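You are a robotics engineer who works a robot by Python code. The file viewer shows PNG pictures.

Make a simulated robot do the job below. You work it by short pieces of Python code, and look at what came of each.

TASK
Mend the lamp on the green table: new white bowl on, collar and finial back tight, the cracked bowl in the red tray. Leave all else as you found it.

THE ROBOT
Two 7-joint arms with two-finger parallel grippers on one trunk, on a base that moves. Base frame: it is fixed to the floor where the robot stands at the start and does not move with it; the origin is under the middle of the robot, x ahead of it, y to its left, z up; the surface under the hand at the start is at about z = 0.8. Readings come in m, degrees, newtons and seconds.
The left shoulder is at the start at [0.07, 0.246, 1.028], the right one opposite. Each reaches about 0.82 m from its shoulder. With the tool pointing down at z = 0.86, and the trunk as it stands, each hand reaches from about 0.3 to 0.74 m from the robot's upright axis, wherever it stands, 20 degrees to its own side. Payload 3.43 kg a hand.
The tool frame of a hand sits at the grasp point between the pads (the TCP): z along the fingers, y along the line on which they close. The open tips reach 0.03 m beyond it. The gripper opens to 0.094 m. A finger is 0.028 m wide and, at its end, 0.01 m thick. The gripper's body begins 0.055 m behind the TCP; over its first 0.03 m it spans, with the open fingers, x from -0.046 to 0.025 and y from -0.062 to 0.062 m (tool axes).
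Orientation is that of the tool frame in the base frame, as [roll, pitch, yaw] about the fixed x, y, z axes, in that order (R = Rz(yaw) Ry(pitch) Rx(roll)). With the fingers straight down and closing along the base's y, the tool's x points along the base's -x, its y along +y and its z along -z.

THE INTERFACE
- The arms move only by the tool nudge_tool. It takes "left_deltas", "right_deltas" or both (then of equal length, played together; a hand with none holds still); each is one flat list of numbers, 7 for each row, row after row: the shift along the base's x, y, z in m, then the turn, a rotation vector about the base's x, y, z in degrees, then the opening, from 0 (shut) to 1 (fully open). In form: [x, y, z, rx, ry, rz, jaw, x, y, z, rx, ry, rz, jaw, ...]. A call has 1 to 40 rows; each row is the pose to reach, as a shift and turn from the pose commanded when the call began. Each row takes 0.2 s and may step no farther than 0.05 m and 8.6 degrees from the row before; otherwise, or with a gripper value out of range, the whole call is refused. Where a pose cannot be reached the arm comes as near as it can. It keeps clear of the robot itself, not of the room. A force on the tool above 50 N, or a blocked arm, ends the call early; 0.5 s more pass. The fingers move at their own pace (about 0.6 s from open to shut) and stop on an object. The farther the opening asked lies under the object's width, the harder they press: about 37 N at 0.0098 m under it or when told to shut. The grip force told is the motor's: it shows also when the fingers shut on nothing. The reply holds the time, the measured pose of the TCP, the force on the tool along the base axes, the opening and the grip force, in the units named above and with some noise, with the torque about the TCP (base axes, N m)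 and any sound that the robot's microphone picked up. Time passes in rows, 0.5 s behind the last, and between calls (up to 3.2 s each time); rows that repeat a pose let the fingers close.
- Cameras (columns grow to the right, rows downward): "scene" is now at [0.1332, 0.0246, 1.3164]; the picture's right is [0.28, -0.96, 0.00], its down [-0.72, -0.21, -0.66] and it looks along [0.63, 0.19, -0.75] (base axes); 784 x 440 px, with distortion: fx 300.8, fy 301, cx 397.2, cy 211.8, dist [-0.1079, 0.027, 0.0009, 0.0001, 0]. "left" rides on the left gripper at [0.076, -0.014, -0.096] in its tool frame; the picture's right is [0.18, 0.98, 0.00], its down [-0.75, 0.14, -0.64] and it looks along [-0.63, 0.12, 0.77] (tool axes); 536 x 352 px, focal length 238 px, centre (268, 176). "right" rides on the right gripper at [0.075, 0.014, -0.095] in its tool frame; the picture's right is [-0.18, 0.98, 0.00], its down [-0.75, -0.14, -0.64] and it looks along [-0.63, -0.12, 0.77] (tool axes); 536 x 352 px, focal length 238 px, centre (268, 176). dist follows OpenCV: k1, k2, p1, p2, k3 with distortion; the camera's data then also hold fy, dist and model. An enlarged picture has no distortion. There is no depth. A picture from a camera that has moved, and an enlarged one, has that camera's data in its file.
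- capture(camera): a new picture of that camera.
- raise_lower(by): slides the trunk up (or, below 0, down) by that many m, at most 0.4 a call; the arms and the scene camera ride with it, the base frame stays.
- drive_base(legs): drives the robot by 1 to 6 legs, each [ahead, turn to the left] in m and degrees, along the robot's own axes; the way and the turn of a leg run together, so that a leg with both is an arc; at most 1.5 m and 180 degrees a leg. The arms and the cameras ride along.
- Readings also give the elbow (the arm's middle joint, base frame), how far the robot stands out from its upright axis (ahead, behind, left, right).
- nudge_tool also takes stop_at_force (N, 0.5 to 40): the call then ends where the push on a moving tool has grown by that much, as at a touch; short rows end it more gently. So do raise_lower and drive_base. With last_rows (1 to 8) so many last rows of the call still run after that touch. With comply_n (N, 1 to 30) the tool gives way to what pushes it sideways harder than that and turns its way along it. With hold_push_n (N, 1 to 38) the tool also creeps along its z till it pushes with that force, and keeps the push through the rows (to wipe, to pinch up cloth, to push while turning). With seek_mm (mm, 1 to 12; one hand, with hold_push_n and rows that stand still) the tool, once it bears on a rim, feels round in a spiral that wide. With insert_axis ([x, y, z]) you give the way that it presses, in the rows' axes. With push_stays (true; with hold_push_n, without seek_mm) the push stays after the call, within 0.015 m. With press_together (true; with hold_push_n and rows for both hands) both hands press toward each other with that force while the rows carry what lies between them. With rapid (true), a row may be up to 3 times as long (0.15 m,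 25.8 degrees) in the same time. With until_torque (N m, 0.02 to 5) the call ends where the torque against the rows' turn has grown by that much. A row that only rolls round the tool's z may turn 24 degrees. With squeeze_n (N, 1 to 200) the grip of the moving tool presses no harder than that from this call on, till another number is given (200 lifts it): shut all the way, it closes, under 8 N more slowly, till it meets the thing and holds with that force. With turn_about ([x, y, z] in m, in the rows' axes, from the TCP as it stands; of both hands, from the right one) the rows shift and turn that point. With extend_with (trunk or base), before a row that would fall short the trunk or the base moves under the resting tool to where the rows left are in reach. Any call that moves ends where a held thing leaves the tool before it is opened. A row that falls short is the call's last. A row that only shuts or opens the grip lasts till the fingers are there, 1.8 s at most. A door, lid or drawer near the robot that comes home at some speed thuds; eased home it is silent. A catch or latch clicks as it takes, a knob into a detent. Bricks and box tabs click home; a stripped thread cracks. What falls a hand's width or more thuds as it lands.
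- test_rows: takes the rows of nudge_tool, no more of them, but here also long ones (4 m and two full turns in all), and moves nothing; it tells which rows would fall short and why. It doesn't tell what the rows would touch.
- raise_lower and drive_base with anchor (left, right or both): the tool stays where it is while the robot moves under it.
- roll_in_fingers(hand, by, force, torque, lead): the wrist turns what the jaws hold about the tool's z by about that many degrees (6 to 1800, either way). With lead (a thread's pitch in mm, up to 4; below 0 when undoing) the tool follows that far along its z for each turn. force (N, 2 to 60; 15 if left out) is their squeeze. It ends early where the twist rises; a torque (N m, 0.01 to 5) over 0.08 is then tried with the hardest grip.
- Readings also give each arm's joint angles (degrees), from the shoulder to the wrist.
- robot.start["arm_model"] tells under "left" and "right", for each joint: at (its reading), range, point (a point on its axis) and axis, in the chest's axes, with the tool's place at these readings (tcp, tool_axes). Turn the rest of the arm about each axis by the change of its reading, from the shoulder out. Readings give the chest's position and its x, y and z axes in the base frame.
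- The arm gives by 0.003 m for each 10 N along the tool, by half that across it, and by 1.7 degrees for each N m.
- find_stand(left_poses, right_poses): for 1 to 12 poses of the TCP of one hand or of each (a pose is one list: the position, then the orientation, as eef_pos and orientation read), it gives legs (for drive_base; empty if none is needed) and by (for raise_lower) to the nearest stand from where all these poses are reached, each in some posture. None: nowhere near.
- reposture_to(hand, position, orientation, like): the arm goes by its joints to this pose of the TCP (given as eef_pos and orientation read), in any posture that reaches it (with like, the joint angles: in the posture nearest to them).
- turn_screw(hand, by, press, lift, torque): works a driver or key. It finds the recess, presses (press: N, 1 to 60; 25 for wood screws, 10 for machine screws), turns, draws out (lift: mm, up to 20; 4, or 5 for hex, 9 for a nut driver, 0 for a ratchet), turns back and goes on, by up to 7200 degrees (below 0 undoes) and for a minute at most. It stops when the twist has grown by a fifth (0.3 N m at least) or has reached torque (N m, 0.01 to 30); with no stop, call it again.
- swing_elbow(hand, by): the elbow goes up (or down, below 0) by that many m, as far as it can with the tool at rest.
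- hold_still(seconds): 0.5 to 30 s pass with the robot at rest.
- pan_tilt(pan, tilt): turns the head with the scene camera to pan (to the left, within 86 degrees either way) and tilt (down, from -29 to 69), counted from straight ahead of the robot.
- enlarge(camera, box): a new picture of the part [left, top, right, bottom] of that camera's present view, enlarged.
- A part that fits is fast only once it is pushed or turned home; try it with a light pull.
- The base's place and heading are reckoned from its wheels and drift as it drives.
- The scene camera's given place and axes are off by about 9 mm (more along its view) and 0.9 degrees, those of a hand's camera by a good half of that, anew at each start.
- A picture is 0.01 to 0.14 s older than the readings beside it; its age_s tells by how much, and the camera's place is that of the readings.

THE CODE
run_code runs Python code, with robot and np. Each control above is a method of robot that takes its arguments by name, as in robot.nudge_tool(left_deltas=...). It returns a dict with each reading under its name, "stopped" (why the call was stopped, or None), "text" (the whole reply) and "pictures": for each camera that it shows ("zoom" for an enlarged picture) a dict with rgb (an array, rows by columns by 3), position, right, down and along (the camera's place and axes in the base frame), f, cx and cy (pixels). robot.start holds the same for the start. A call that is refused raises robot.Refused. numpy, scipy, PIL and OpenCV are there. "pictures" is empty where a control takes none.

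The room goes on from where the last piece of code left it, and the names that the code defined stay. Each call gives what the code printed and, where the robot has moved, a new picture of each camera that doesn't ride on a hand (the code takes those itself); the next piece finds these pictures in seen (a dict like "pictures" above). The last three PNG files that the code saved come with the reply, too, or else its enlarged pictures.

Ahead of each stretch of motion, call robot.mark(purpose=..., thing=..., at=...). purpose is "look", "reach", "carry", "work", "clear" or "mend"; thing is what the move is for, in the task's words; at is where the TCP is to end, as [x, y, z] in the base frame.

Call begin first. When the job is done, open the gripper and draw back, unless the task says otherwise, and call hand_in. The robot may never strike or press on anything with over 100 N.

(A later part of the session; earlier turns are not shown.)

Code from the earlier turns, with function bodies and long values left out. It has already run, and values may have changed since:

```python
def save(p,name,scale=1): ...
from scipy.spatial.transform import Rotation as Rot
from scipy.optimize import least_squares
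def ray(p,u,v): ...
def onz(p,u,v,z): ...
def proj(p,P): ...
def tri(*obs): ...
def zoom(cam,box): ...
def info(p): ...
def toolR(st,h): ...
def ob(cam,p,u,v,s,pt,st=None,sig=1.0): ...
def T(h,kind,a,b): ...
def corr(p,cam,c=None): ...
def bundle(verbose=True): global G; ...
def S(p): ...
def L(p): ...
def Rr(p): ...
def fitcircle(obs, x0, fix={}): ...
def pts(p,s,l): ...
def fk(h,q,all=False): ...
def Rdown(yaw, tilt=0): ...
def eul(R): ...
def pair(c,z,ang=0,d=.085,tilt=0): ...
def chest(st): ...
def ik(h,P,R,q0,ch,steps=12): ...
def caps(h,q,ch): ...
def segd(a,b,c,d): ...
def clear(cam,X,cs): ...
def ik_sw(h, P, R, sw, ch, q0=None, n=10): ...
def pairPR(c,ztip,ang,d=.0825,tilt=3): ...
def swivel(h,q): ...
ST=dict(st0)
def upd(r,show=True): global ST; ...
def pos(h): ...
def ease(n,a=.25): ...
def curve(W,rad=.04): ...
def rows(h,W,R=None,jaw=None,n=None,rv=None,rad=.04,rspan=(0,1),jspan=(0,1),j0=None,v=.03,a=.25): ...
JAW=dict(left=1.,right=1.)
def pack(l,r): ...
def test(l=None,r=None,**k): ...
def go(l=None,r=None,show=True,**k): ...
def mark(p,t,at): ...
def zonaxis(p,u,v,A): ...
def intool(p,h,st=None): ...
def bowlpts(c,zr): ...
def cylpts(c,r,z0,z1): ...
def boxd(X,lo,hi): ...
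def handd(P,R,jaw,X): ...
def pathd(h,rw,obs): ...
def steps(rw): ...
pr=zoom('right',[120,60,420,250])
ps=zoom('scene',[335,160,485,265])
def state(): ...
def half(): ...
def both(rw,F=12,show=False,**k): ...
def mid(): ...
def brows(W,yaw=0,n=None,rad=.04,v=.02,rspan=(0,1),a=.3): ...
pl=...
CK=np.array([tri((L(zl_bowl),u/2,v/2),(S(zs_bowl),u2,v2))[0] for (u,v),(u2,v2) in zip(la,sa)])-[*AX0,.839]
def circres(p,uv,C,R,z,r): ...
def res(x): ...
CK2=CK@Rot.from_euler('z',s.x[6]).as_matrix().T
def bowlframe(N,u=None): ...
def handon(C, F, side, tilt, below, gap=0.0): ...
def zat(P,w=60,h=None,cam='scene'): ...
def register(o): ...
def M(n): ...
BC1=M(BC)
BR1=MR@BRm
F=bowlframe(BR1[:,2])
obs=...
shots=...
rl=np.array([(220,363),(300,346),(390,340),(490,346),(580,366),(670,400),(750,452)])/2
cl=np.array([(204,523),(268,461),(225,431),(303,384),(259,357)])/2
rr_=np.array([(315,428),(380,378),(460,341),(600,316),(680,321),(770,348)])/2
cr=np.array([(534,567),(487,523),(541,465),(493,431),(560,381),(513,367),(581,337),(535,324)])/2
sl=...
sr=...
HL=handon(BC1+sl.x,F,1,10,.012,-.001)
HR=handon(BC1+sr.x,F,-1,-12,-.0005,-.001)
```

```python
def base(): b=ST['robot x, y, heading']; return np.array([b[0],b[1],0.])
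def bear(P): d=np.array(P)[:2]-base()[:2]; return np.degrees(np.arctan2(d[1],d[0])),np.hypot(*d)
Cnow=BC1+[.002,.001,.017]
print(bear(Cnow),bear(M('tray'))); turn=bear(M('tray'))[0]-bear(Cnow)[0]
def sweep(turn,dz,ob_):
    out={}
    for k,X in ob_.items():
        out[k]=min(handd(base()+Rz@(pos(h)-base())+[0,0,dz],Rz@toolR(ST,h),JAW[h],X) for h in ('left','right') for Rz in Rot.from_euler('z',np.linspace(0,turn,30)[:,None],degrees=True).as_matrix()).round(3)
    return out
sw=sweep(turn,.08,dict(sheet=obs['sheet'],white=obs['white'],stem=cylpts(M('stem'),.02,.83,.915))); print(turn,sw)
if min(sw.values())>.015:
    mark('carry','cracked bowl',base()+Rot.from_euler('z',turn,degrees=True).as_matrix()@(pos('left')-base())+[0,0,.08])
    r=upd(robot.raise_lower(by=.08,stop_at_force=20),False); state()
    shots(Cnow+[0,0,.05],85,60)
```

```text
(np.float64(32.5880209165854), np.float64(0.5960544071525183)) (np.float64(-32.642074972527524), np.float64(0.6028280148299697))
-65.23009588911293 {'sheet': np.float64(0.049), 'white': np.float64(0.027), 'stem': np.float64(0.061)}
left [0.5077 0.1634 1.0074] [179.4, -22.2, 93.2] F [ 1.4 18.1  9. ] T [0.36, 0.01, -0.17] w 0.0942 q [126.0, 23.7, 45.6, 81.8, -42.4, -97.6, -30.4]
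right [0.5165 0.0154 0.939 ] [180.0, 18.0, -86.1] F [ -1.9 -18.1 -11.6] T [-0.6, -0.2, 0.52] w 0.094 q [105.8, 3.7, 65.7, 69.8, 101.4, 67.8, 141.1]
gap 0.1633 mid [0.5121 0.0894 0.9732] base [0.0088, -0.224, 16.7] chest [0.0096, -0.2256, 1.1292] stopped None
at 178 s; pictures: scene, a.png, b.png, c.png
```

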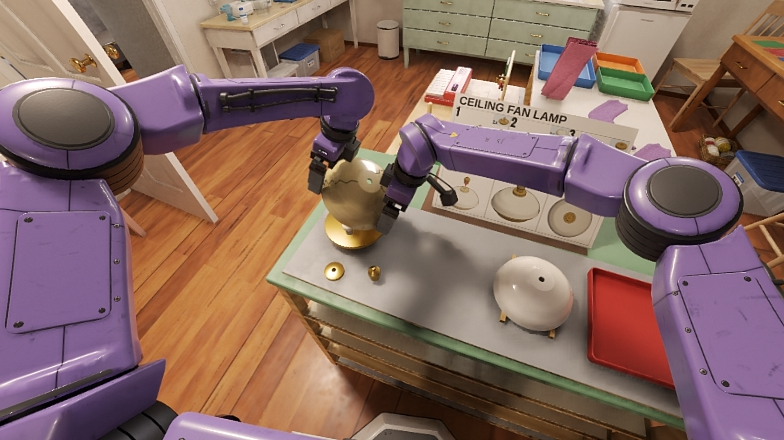

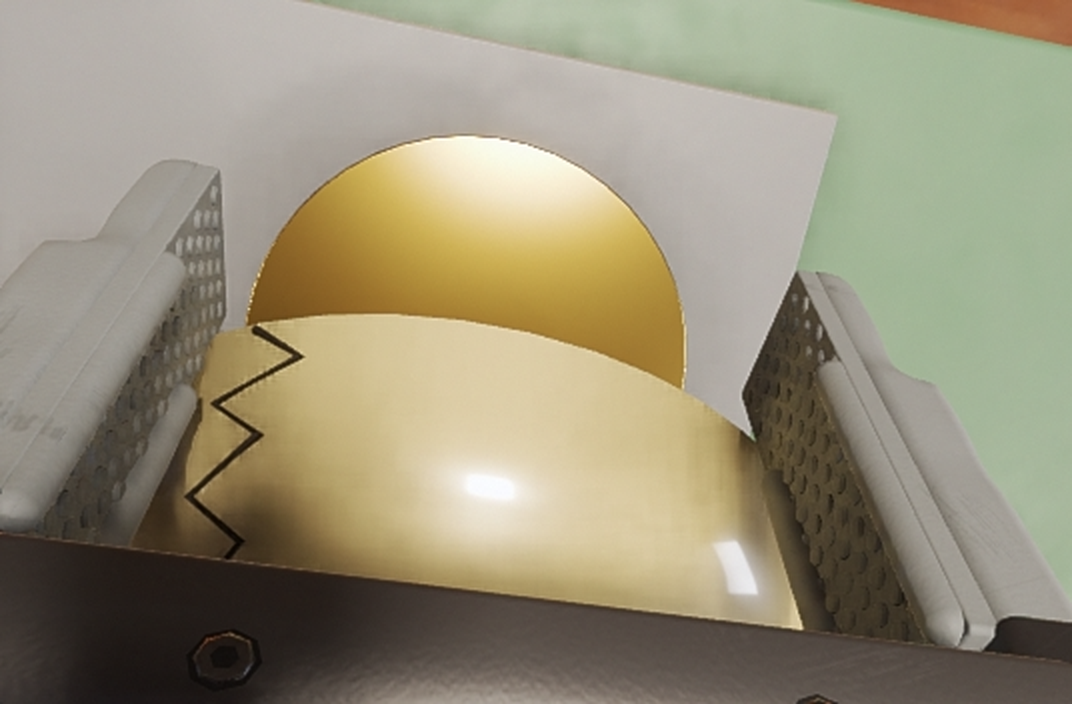

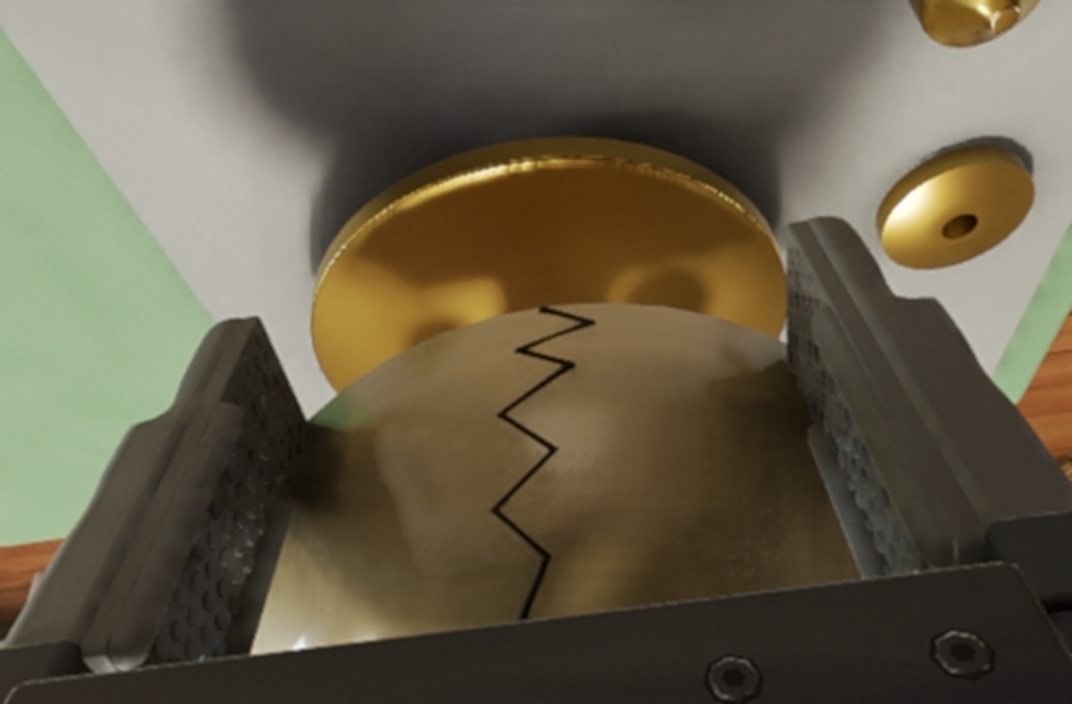

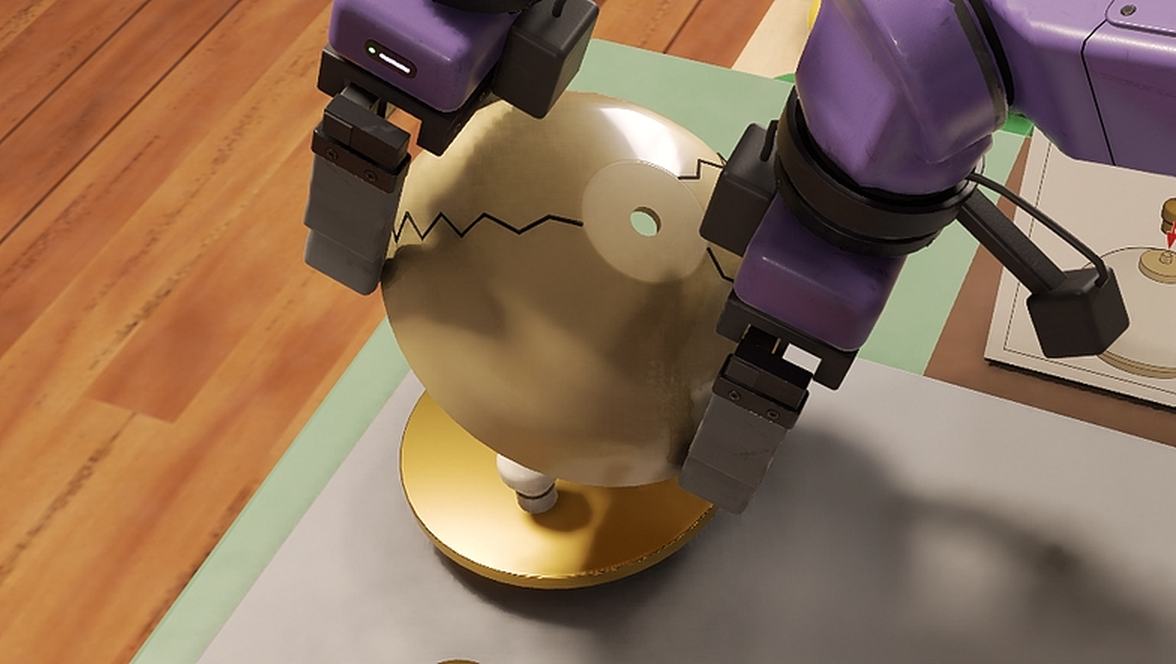

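```python
stL=dict(ST)
r=upd(robot.drive_base(legs=[[0,float(turn)]],stop_at_force=30)); state()
shots(mid()+[0,0,-.08],110,75)
```

```text
time_s: 191.2
left_eef_pos: [0.5557, -0.546, 1.0085]
left_orientation: [179.5, -22.1, 24.9]
left_contact_force: [16.4, 6.3, 9.2]
left_wrist_torque: [0.19, -0.3, -0.24]
left_gripper_width: 0.0942
left_finger_force: 0.5
left_joint angles: [125.9, 23.5, 45.7, 81.7, -42.3, -97.7, -30.5]
left_elbow: [0.4634, -0.2503, 1.273]
right_eef_pos: [0.4228, -0.6087, 0.9383]
right_orientation: [179.9, 18.0, -154.3]
right_contact_force: [-15.8, -6.7, -12.5]
right_wrist_torque: [-0.4, 0.49, 0.44]
right_gripper_width: 0.094
right_finger_force: 0.2
right_joint angles: [105.8, 3.8, 65.7, 69.9, 101.4, 67.7, 141.2]
right_elbow: [0.045, -0.652, 1.197]
trunk travel left (down, up): [-0.71, 0.13]
robot x, y, heading: [0.0071, -0.2251, -51.4]
stands out: [0.654, 0.272, 0.422, 0.314]
chest position: [0.0086, -0.2271, 1.1295]
chest axes: [[0.6232, -0.782, -0.0006], [0.782, 0.6232, 0.0002], [0.0002, -0.0006, 1.0]]
head pan, tilt: [8.0, 48.8]
left [ 0.5557 -0.546   1.0085] [179.5, -22.1, 24.9] F [16.4  6.3  9.2] T [0.19, -0.3, -0.24] w 0.0942 q [125.9, 23.5, 45.7, 81.7, -42.3, -97.7, -30.5]
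right [ 0.4228 -0.6087  0.9383] [179.9, 18.0, -154.3] F [-15.8  -6.7 -12.5] T [-0.4, 0.49, 0.44] w 0.094 q [105.8, 3.8, 65.7, 69.9, 101.4, 67.7, 141.2]
gap 0.1629 mid [ 0.4892 -0.5774  0.9734] base [0.0071, -0.2251, -51.4] chest [0.0086, -0.2271, 1.1295] stopped None
at 191 s; pictures: scene, a.png, b.png, c.png
```

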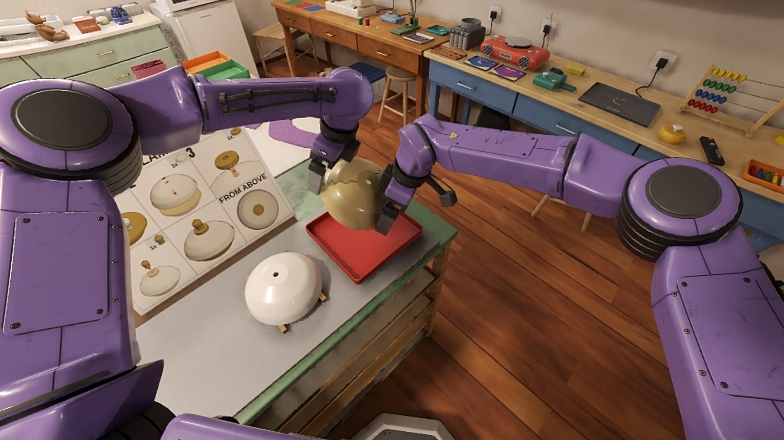

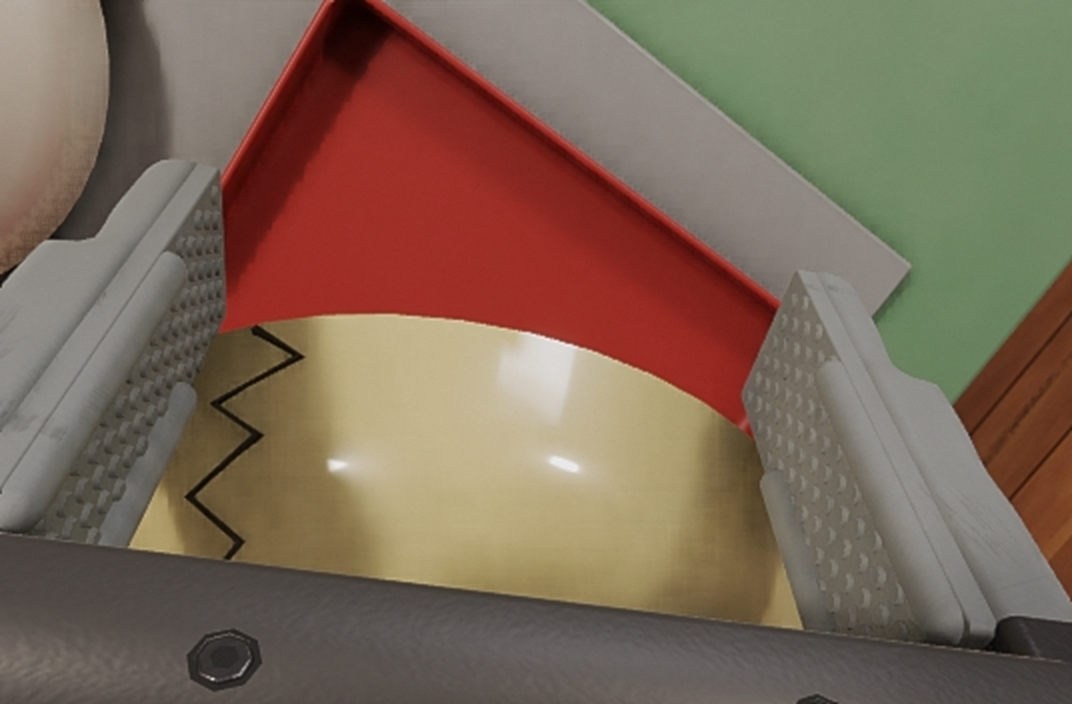

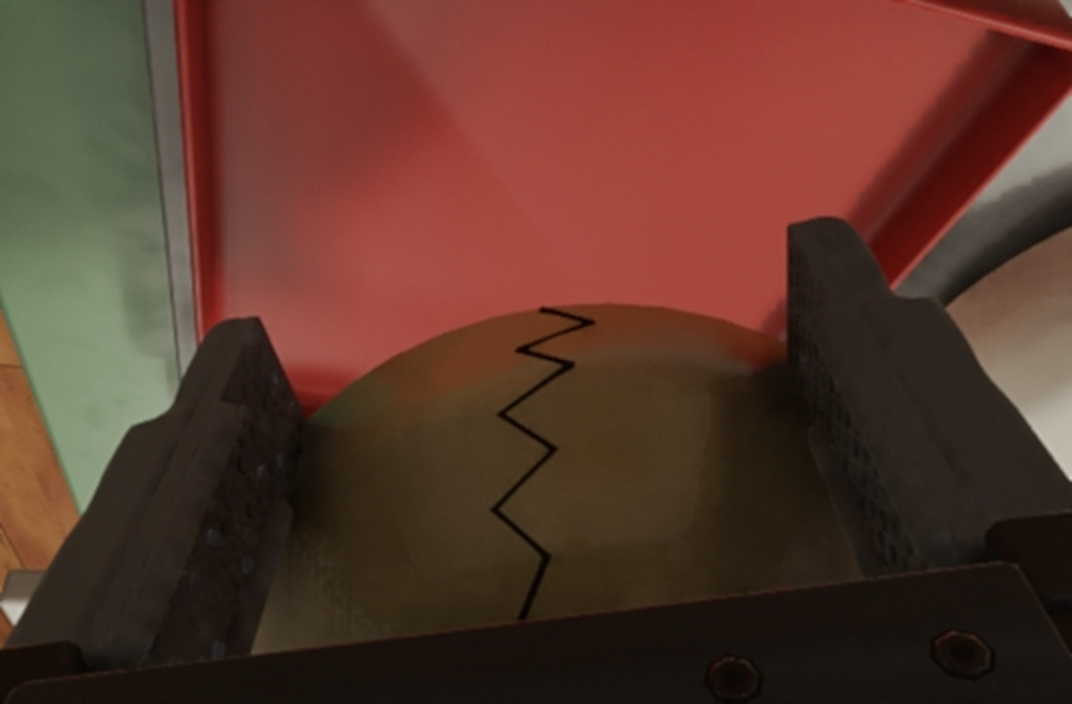

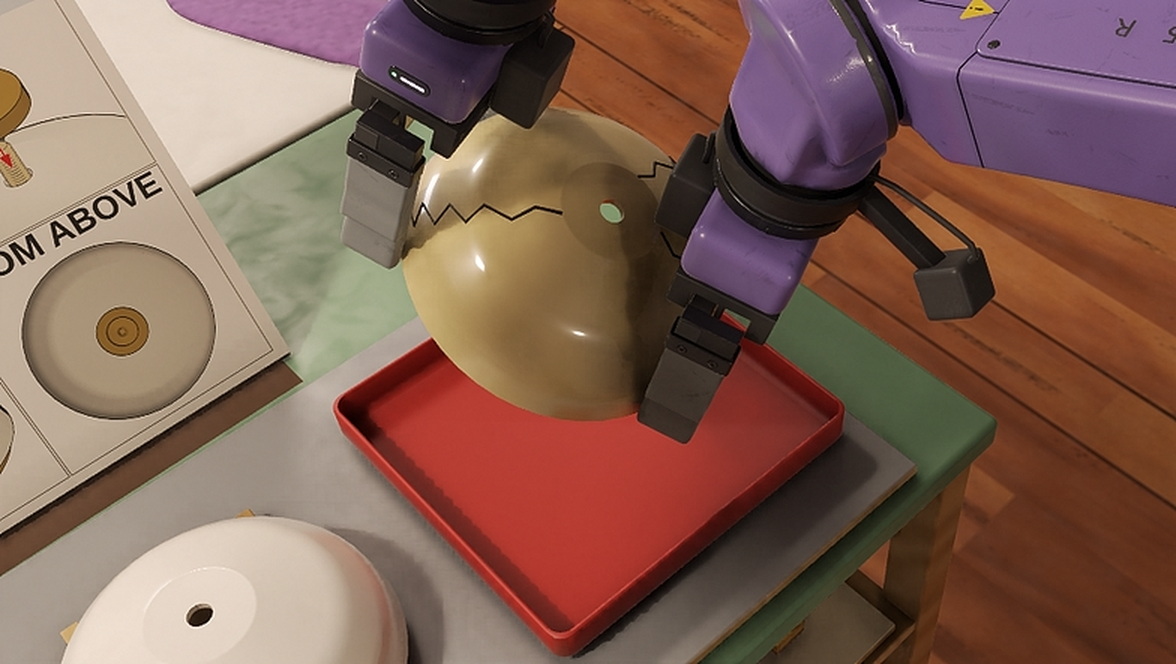

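```python
def fittray(E,z=.83):
    Pn={k:np.array([onz(p,u,v,z)[:2] for p,u,v in l]) for k,l in E.items()}
    def res(x):
        c,s=np.cos(x[2]),np.sin(x[2]); N=dict(far=(c,s),near=(-c,-s),left=(-s,c),right=(s,-c))
        return np.concatenate([(P-x[:2])@N[k]-x[3] for k,P in Pn.items()])
    s=least_squares(res,[.52,-.55,.05,.107]); print('tray',s.x[:2],np.degrees(s.x[2]),s.x[3],(s.fun*1000).round(1)); return s.x
a=S(ps)
E=dict(left=pts(a,1.5,[(345,418),(545,628)]),near=pts(a,1.5,[(580,629),(835,419)]),right=pts(a,1.5,[(835,400),(770,348)]),far=pts(a,1.5,[(345,396),(430,340)]))
TR=fittray(E)
E2=dict(left=pts(L(pl),2,[(322,8),(225,172)])+pts(Rr(pr),2,[(1065,90),(895,287)]),far=pts(L(pl),2,[(390,5),(775,298)]),right=pts(Rr(pr),2,[(175,10),(197,330)]),near=E['near'])
fittray(E2)
def fitbowl(p,ck,hole,rim,x0):
    def res(x):
        C=x[:3];R=Rot.from_rotvec(x[3:]).as_matrix()
        return np.concatenate([(proj(p,C+CK[:len(ck)]@R.T)-ck).ravel(),proj(p,C+R@[0,0,.0582])[0]-hole,circres(p,rim,C,R,0,.0845)*1000,
          circres(L(pl),np.array([(230,330),(300,318),(380,314),(480,323),(580,346),(670,383),(745,430)])/2,C,R,0,.084)*1500,
          circres(Rr(pr),np.array([(315,413),(380,365),(460,328),(600,303),(680,309),(770,335)])/2,C,R,0,.084)*1500])
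    s=least_squares(res,x0,x_scale=[1e-3]*3+[1e-2]*3); print(np.abs(s.fun).max()); return s.x[:3],Rot.from_rotvec(s.x[3:]).as_matrix()
Rz=Rot.from_euler('z',-68,degrees=True).as_matrix()
C2,R2=fitbowl(a,np.array([(562,212),(537,208),(511,220),(485,207),(466,223),(450,207),(436,225),(424,207)])/1.5,np.array([612,211])/1.5,np.array([(408,285),(428,335),(465,378),(520,409),(585,421)])/1.5,np.r_[mid()-[0,0,.025],Rot.from_matrix(Rz@BR1).as_rotvec()])
print(C2,R2[:,2],np.degrees(np.arccos(R2[2,2])))
F2=bowlframe(R2[:,2],pos('left')-pos('right'))
def tips(P,R): return np.array([P+R@[sx*.0138,sy*.057,.0304] for sx in(-1,1) for sy in (-1,1)])
for h in ('left','right'): print(h,((tips(pos(h),toolR(ST,h))-C2)@F2).round(4).tolist(),F2.T@toolR(ST,h)[:,2])
print('white hole',onz(a,200/1.5,614/1.5,.880),M('whole'))
```

```text
tray [ 0.4989 -0.5703] -0.09476986803151488 0.10625862795084594 [-0.7  0.1  1.1 -0.5 -0.9  0.3 -0.2  0.8]
tray [ 0.498  -0.5703] -0.43412487115268894 0.10598608973488383 [-1.6 -1.4  0.3  3.3 -0.3 -0.3  0.6  0.   1.1 -1.7]
4.041782348686874
[ 0.4941 -0.5707  0.9474] [-0.4631 -0.1901  0.8657] 30.04219811633766
left [[-0.0528, 0.0705, -0.0077], [0.0611, 0.0698, -0.0093], [-0.0527, 0.0978, -0.0115], [0.0613, 0.0971, -0.0131]] [-0.0146 -0.1376 -0.9904]
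right [[0.0606, -0.067, -0.002], [-0.0534, -0.0675, 0.0016], [0.0609, -0.094, 0.0037], [-0.0531, -0.0945, 0.0073]] [-0.0297 -0.208  -0.9777]
white hole [ 0.4979 -0.3397  0.88  ] [ 0.5029 -0.3156  0.88  ]
at 191 s; pictures: none, as the robot has not moved
```

```python
mark('carry','cracked bowl',(.583,-.570,.842))
r=upd(robot.raise_lower(by=-.06,stop_at_force=25),False); state()
def allt(): return np.vstack([tips(pos(h),toolR(ST,h)) for h in ('left','right')])
T0=allt(); print(T0[:,2])
m=mid(); d=pos('left')-pos('right'); az=np.degrees(np.arctan2(d[1],d[0])); ax=np.cross(d,[0,0,1.]); ax/=np.linalg.norm(ax)
def Rof(s,lev): return Rot.from_euler('z',(-.2-az)*s,degrees=True)*Rot.from_rotvec(-ax*lev*s,degrees=True)
from scipy.optimize import brentq
lev=brentq(lambda l:(lambda X:X[2:4,2].mean()-X[4:6,2].mean()+.0005)(Rof(1,l).apply(T0-m)),10,40); print('level by',lev,'yaw',-.2-az)
X=Rof(1,lev).apply(T0-m); cen=np.array([(X[:,0].max()+X[:,0].min())/2+.0008,X[:,1].mean()]); print(X.round(4))
sh=np.array([.4985,-.5703])-cen-m[:2]
z0=T0[:,2].min()
rw=np.array([[*(sh*s),z0+(.84-z0)*s-Rof(s,lev).apply(T0-m)[:,2].min()-m[2],*Rof(s,lev).as_rotvec(degrees=True),1] for s in ease(34,.25)])
print(rw[[0,8,16,24,-1]])
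def perhand(rw,h): return np.array([[*(r[:3]+Rot.from_rotvec(r[3:6],degrees=True).apply(pos(h)-mid())-(pos(h)-mid())),*r[3:]] for r in rw])
test(perhand(rw,'left'),perhand(rw,'right'))
for h in ('left','right'):
    e=perhand(rw,h)[-1]; print(h,ik(h,pos(h)+e[:3],Rot.from_rotvec(e[3:6],degrees=True).as_matrix()@toolR(ST,h),ST[h+'_joint angles'],chest(ST)))
```

```text
left [ 0.5561 -0.5459  0.95  ] [179.4, -22.1, 25.0] F [17.1  6.   8.4] T [0.2, -0.29, -0.19] w 0.0942 q [125.7, 23.6, 45.8, 81.7, -42.5, -97.7, -30.4]
right [ 0.4225 -0.6061  0.88  ] [179.9, 17.9, -154.2] F [-16.9  -6.4 -11.8] T [-0.46, 0.5, 0.42] w 0.094 q [105.7, 3.8, 65.8, 69.9, 101.1, 67.8, 141.2]
gap 0.1624 mid [ 0.4893 -0.576   0.915 ] base [0.0071, -0.2251, -51.4] chest [0.0089, -0.2276, 1.0706] stopped None
[0.9161 0.9172 0.9265 0.9276 0.8552 0.8554 0.8467 0.8469]
level by 25.98176320222379 yaw -24.45627019182524
[[ 0.0649  0.0564 -0.0303]
 [ 0.0659 -0.0576 -0.0298]
 [ 0.0924  0.0567 -0.0322]
 [ 0.0934 -0.0573 -0.0316]
 [-0.0706 -0.0561 -0.0322]
 [-0.073   0.0579 -0.0306]
 [-0.098  -0.0567 -0.0283]
 [-0.1003  0.0573 -0.0268]]
[[  0.       0.      -0.      -0.0128   0.0283  -0.0292   1.    ]
 [  0.0023   0.0011  -0.0084  -1.9109   4.7681  -4.8305   1.    ]
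 [  0.0059   0.0028  -0.0221  -4.0527  12.3684 -12.1756   1.    ]
 [  0.0095   0.0045  -0.0353  -5.2255  20.2857 -19.4048   1.    ]
 [  0.0118   0.0056  -0.0428  -5.4551  25.6026 -24.0332   1.    ]]
every row is in reach
left (array([105.2981,  30.0627,  59.9105,  63.1   , -36.1142, -92.4967,
       -74.463 ]), np.float64(0.00715032463042955))
right (array([105.8339, -20.4418,  54.283 ,  43.115 , 101.236 , 100.6156,
       149.3152]), np.float64(0.015181988839286516))
at 196 s; pictures: scene
```

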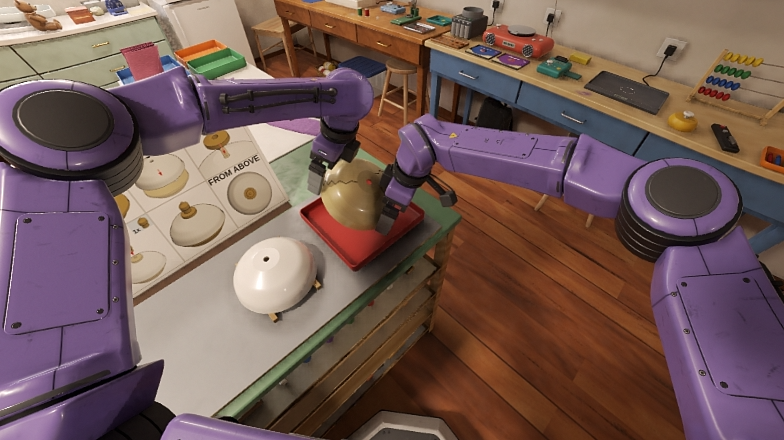

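```python
r=both(rw,F=24)
print(allt().round(4))
shots(mid()+[0,0,-.03],90,60)
```

```text
left [ 0.5818 -0.5645  0.8744] [-179.9, 3.7, 0.8] F [24.8 -1.7 -0.7] T [-0.06, -0.45, -0.01] w 0.0941 q [107.1, 30.4, 57.9, 64.9, -35.4, -91.8, -73.9]
right [ 0.4197 -0.5665  0.8765] [179.4, -8.0, -178.4] F [-24.5   2.   -2.2] T [0.03, 0.69, 0.46] w 0.094 q [106.6, -19.8, 54.9, 44.7, 101.1, 100.3, 149.9]
gap 0.1621 mid [ 0.5008 -0.5655  0.8754] base [0.0071, -0.2251, -51.4] chest [0.0091, -0.2276, 1.0706] stopped None
[[ 0.5653 -0.5077  0.8451]
 [ 0.5669 -0.6217  0.8449]
 [ 0.5928 -0.5073  0.8433]
 [ 0.5944 -0.6213  0.8431]
 [ 0.4306 -0.6229  0.8439]
 [ 0.4276 -0.5089  0.8451]
 [ 0.4033 -0.6237  0.8477]
 [ 0.4003 -0.5097  0.8489]]
at 203 s; pictures: scene, a.png, b.png, c.png
```

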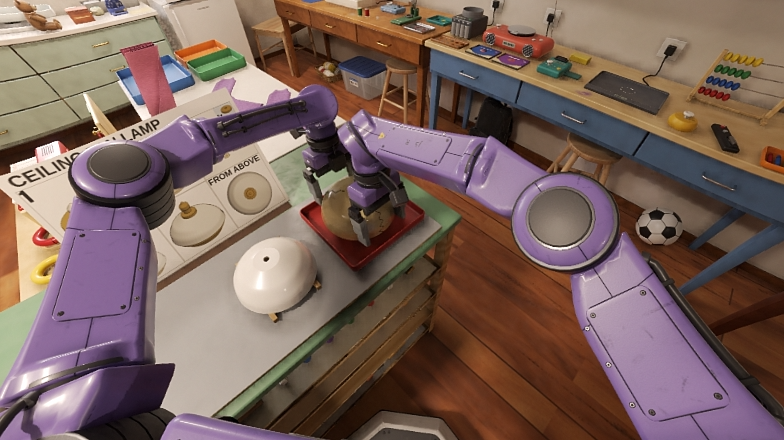

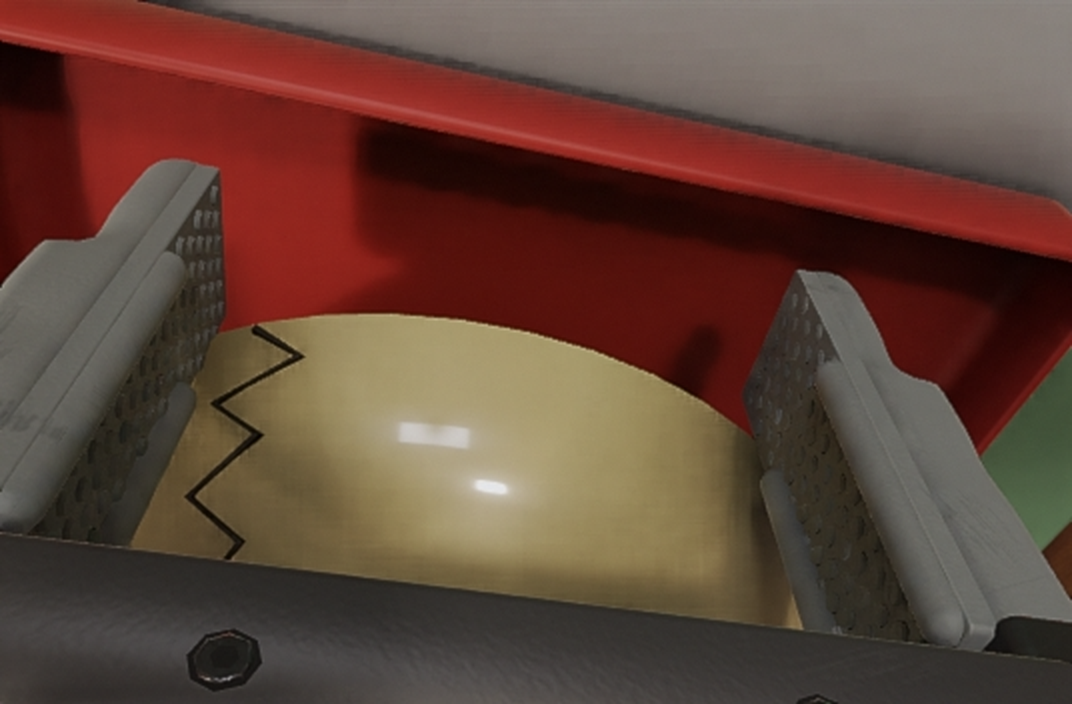

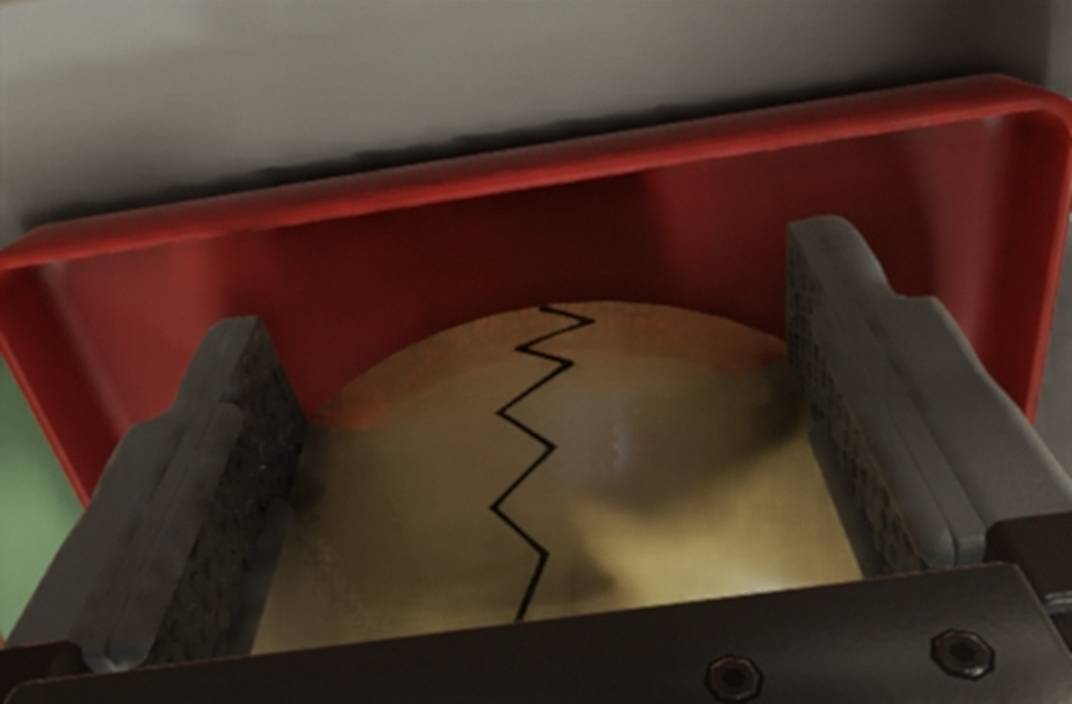

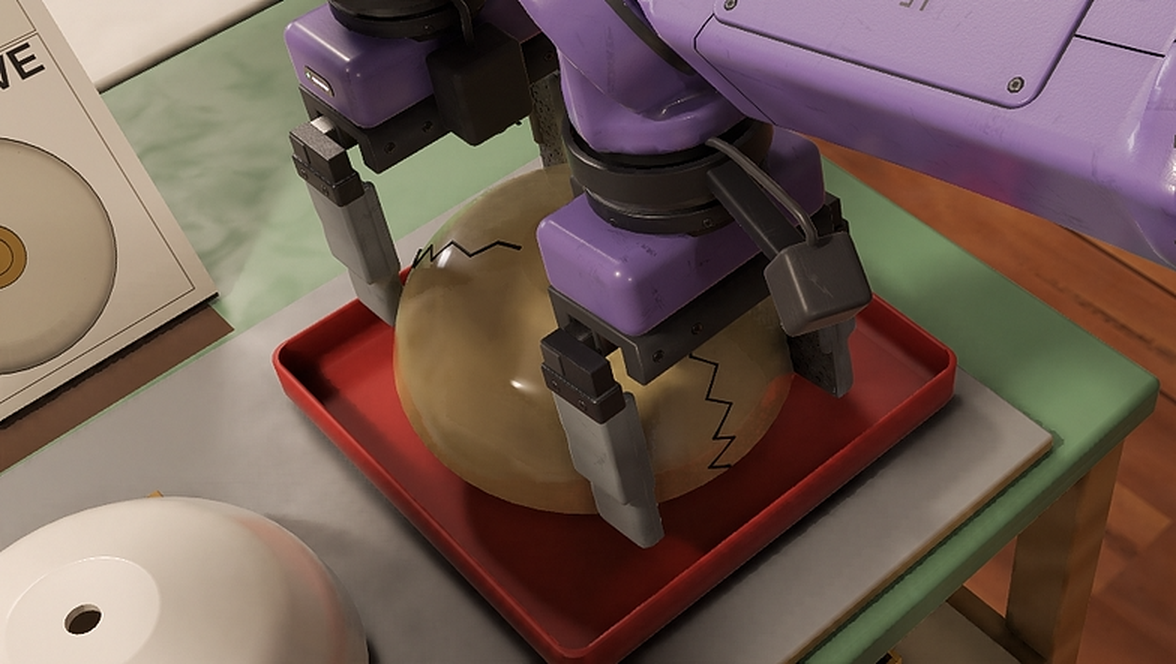

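```python
fw=np.array([onz(L(pl),u/2,v/2,.83) for u,v in [(200,86),(850,220)]]); nw=np.array([onz(Rr(pr),u/2,v/2,.83) for u,v in [(200,238),(850,139)]])
print(fw,nw); T1=allt()
gf=fw[:,0].min()-T1[:,0].max()-.0013; gn=T1[:,0].min()-nw[:,0].max(); print('room far/near',gf,gn)
if min(gf,gn)>.002:
    mark('carry','cracked bowl',pos('left')-[0,0,.031])
    r=upd(robot.raise_lower(by=-.029,stop_at_force=10),False); state(); print(allt()[:,2])
    shots(mid()+[0,0,-.02],90,60)
```

```text
[[ 0.5984 -0.5121  0.83  ]
 [ 0.5981 -0.6265  0.83  ]] [[ 0.3914 -0.6273  0.83  ]
 [ 0.3924 -0.5036  0.83  ]]
room far/near 0.0023822121705816225 0.007903321977742406
left [ 0.5819 -0.5663  0.846 ] [-179.9, 3.7, 0.8] F [25.9 -1.8 -0.2] T [0.04, -0.44, -0.04] w 0.0941 q [107.4, 30.1, 57.5, 64.7, -34.8, -91.9, -74.1]
right [ 0.4184 -0.5669  0.8501] [179.2, -7.8, -178.5] F [-23.6   1.5   2.1] T [0.18, 0.69, 0.42] w 0.094 q [107.3, -19.6, 54.9, 45.2, 101.7, 100.3, 150.1]
gap 0.1636 mid [ 0.5001 -0.5666  0.848 ] base [0.0072, -0.2252, -51.4] chest [0.0095, -0.2254, 1.0395] stopped None
[0.8167 0.8165 0.8149 0.8147 0.8173 0.8189 0.8211 0.8226]
at 205 s; pictures: scene, a.png, b.png, c.png
```

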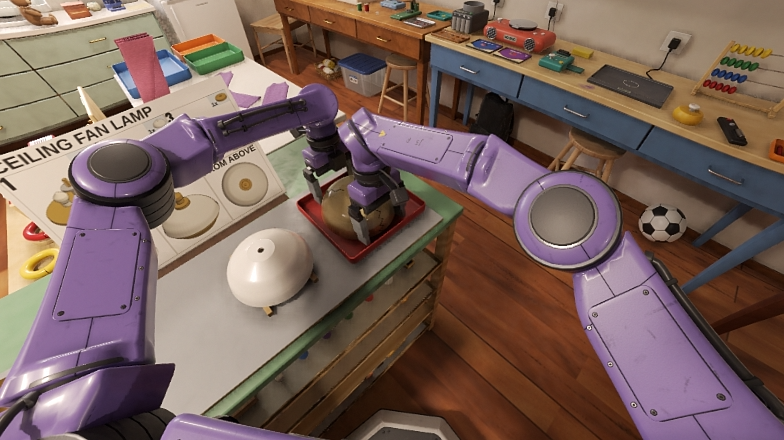

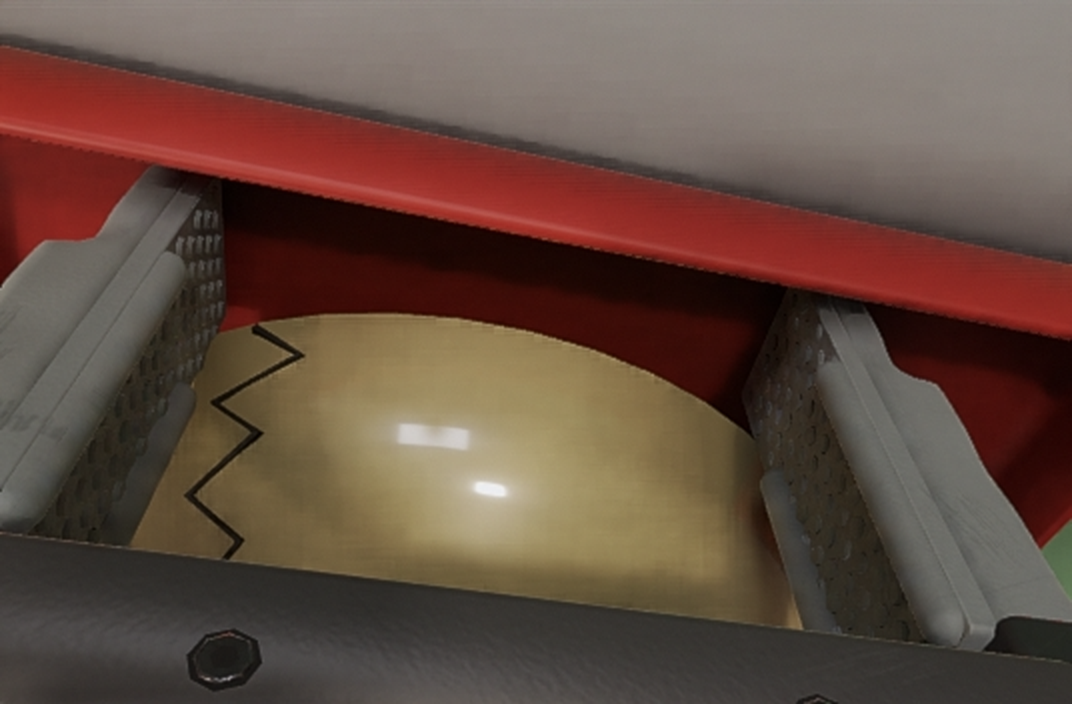

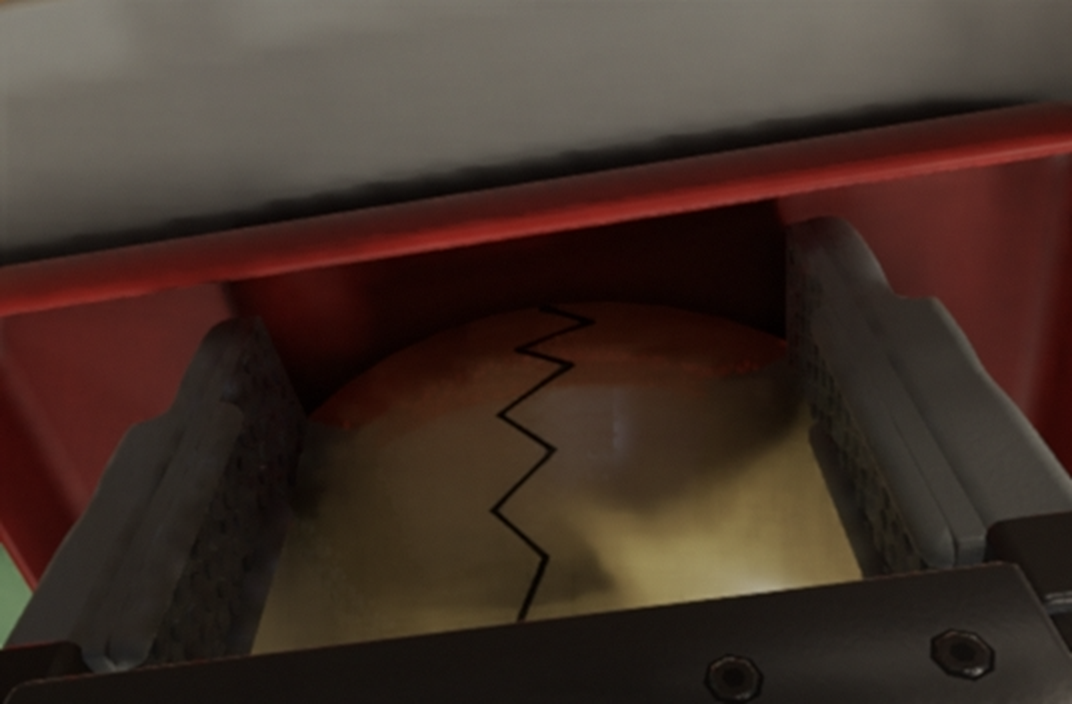

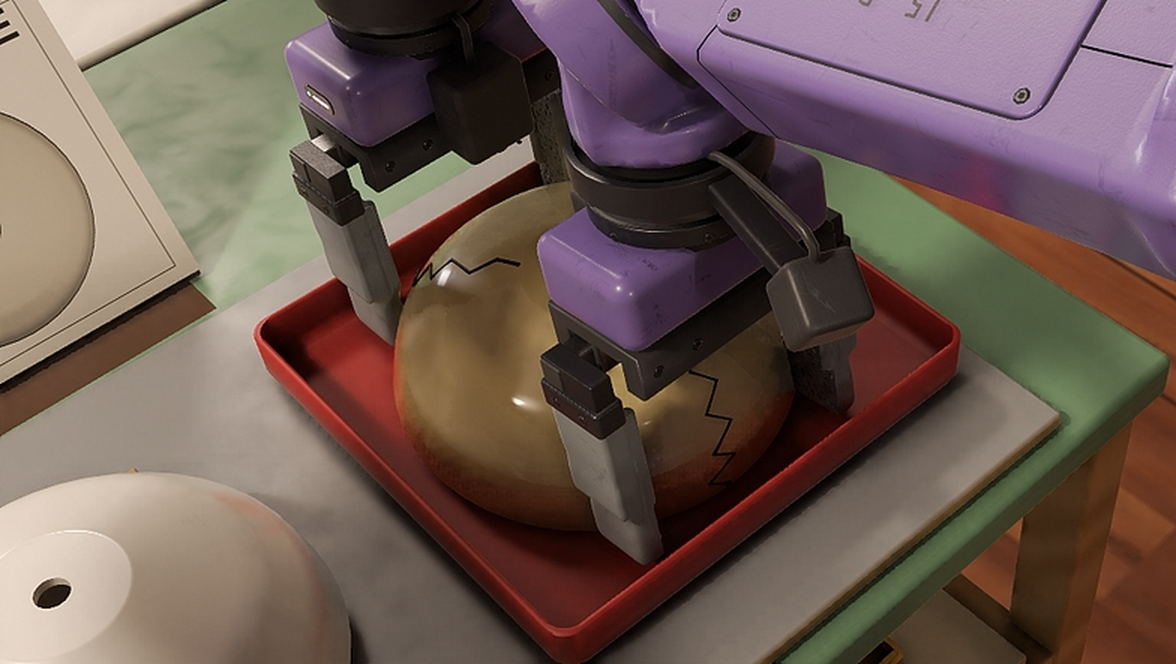

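```python
mark('clear','cracked bowl',pos('left')+[.002,0,.08])
e=ease(7,.3)
r=go(np.array([[.0055*s,0,-.002*min(1,2*s),0,0,0,1] for s in e]),np.array([[-.0085*s,0,0,0,0,0,1] for s in e]),show=False); state(); print(allt().round(4))
shots(mid()+[0,0,-.02],90,60)
```

```text
left [ 0.5793 -0.5673  0.8442] [179.9, 4.3, 0.7] F [4.7 0.1 2.2] T [-0.04, -0.18, 0.09] w 0.094 q [107.0, 30.0, 57.6, 64.3, -34.2, -91.9, -74.6]
right [ 0.4148 -0.5669  0.8514] [179.6, -6.6, -178.9] F [-2.3  1.4  0. ] T [0.05, 0.08, 0.16] w 0.094 q [108.4, -17.3, 55.9, 49.5, 101.7, 97.2, 153.4]
gap 0.1647 mid [ 0.497  -0.5671  0.8478] base [0.0071, -0.2251, -51.4] chest [0.0097, -0.2251, 1.0394] stopped None
[[ 0.5626 -0.5106  0.8148]
 [ 0.564  -0.6245  0.815 ]
 [ 0.5901 -0.5102  0.8128]
 [ 0.5915 -0.6242  0.813 ]
 [ 0.4261 -0.6235  0.8192]
 [ 0.424  -0.5095  0.82  ]
 [ 0.3986 -0.624   0.8224]
 [ 0.3965 -0.51    0.8232]]
at 207 s; pictures: scene, a.png, b.png, c.png
```

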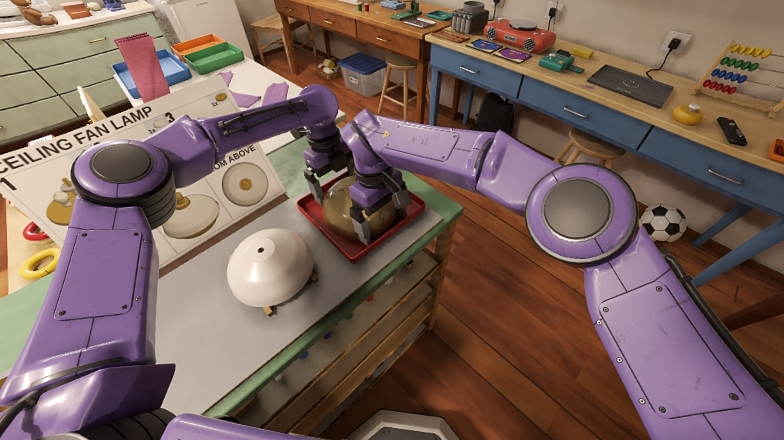

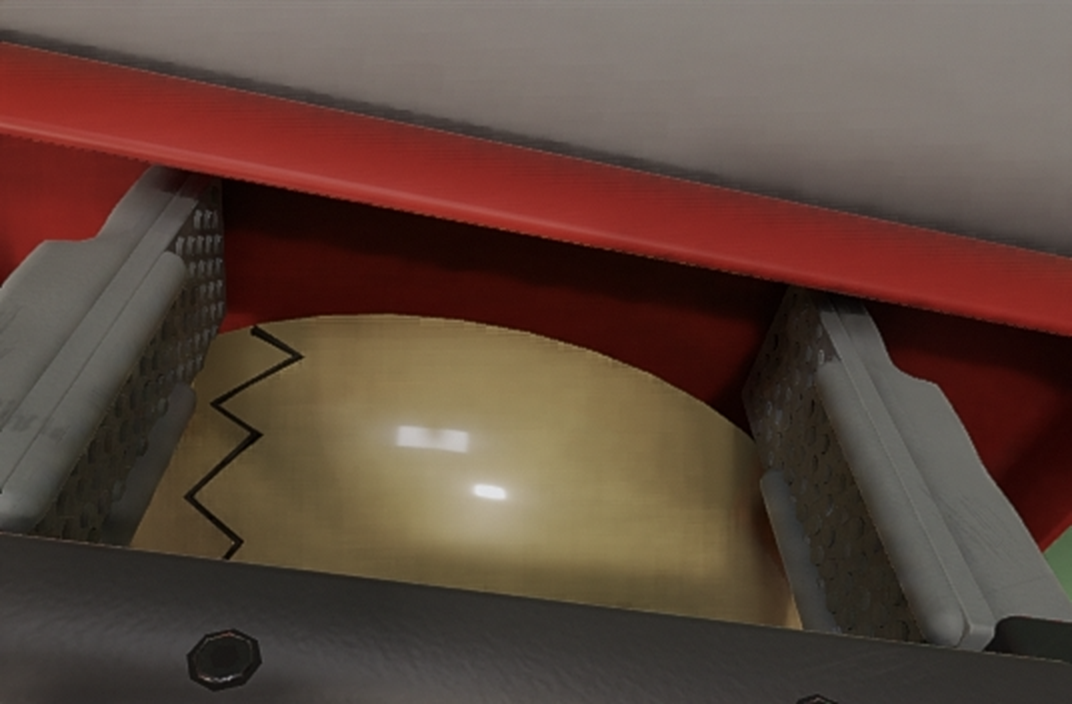

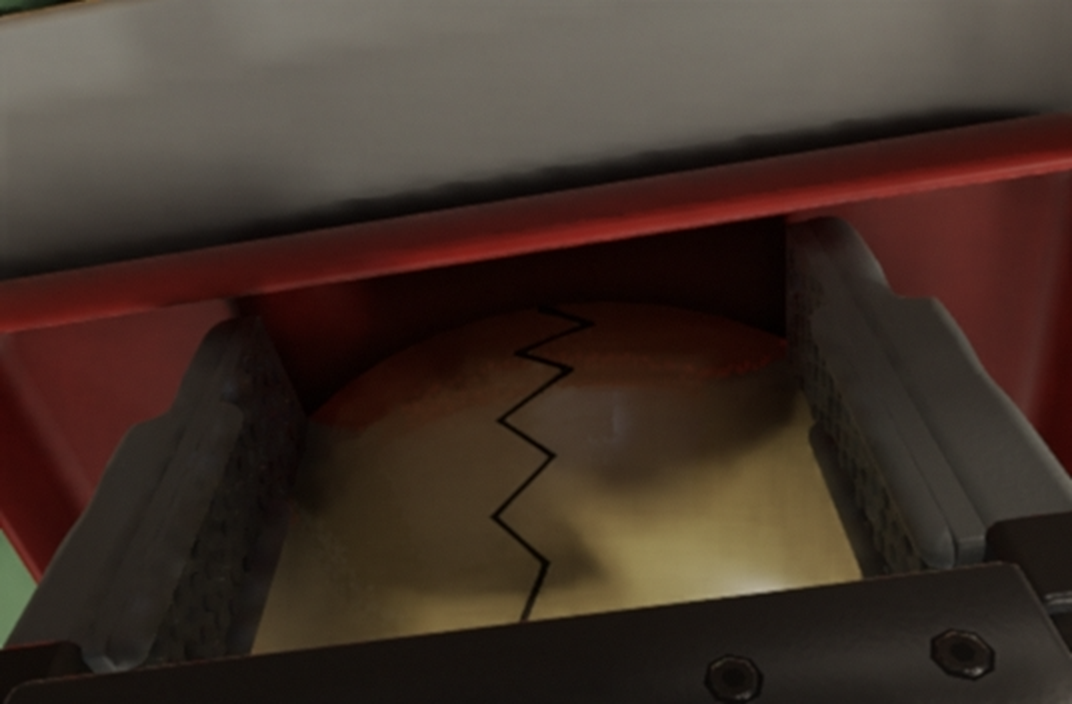

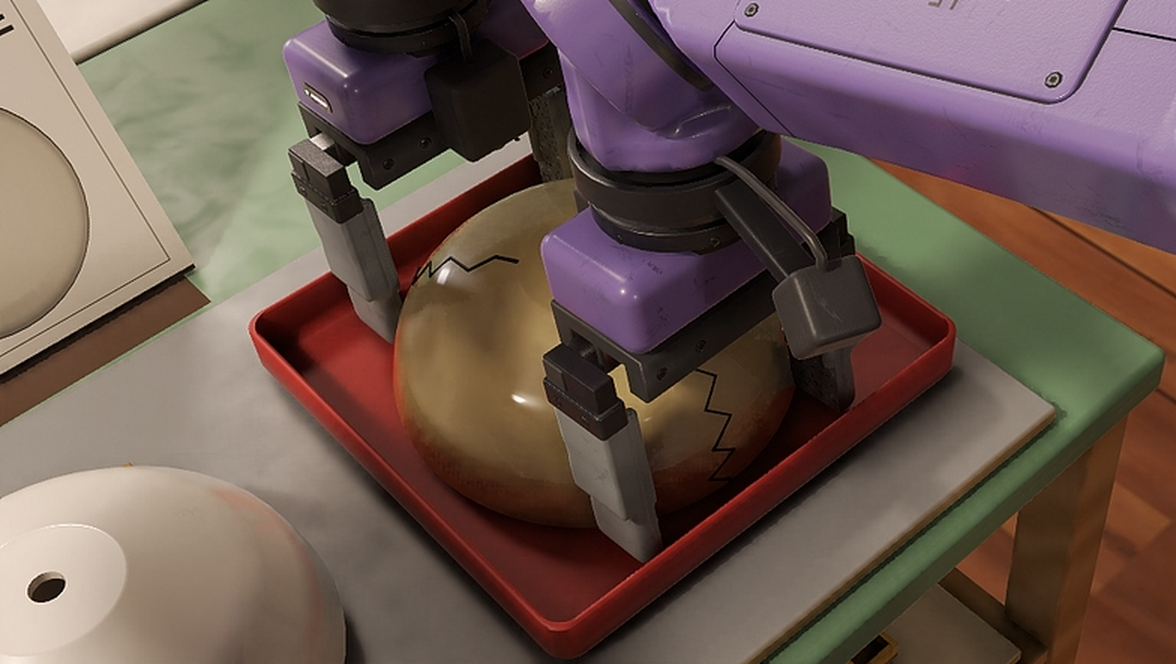

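```python
e=ease(5,.3)
r=go(np.array([[.0058*s,0,0,0,0,0,1] for s in e]),np.array([[-.003*s,0,0,0,0,0,1] for s in e]),show=False); state(); print(allt().round(4))
shots(mid()+[0,0,-.02],90,60)
```

```text
left [ 0.5831 -0.5665  0.8441] [-180.0, 4.9, 0.4] F [-0.5 -1.4  1.8] T [-0.12, 0.03, -0.07] w 0.0942 q [106.6, 29.9, 57.7, 63.0, -33.3, -92.5, -75.7]
right [ 0.4124 -0.5673  0.85  ] [179.7, -6.2, -179.2] F [-0.2 -0.9 -0.2] T [-0.03, 0.05, 0.01] w 0.094 q [108.9, -16.4, 56.3, 51.2, 101.7, 96.3, 154.7]
gap 0.1708 mid [ 0.4977 -0.5669  0.847 ] base [0.0071, -0.2251, -51.4] chest [0.0091, -0.2253, 1.0394] stopped None
[[ 0.5664 -0.5096  0.815 ]
 [ 0.5672 -0.6236  0.815 ]
 [ 0.5939 -0.5094  0.8126]
 [ 0.5947 -0.6234  0.8126]
 [ 0.4236 -0.624   0.818 ]
 [ 0.4221 -0.51    0.8186]
 [ 0.3962 -0.6244  0.821 ]
 [ 0.3946 -0.5104  0.8216]]
at 208 s; pictures: scene, a.png, b.png, c.png
```

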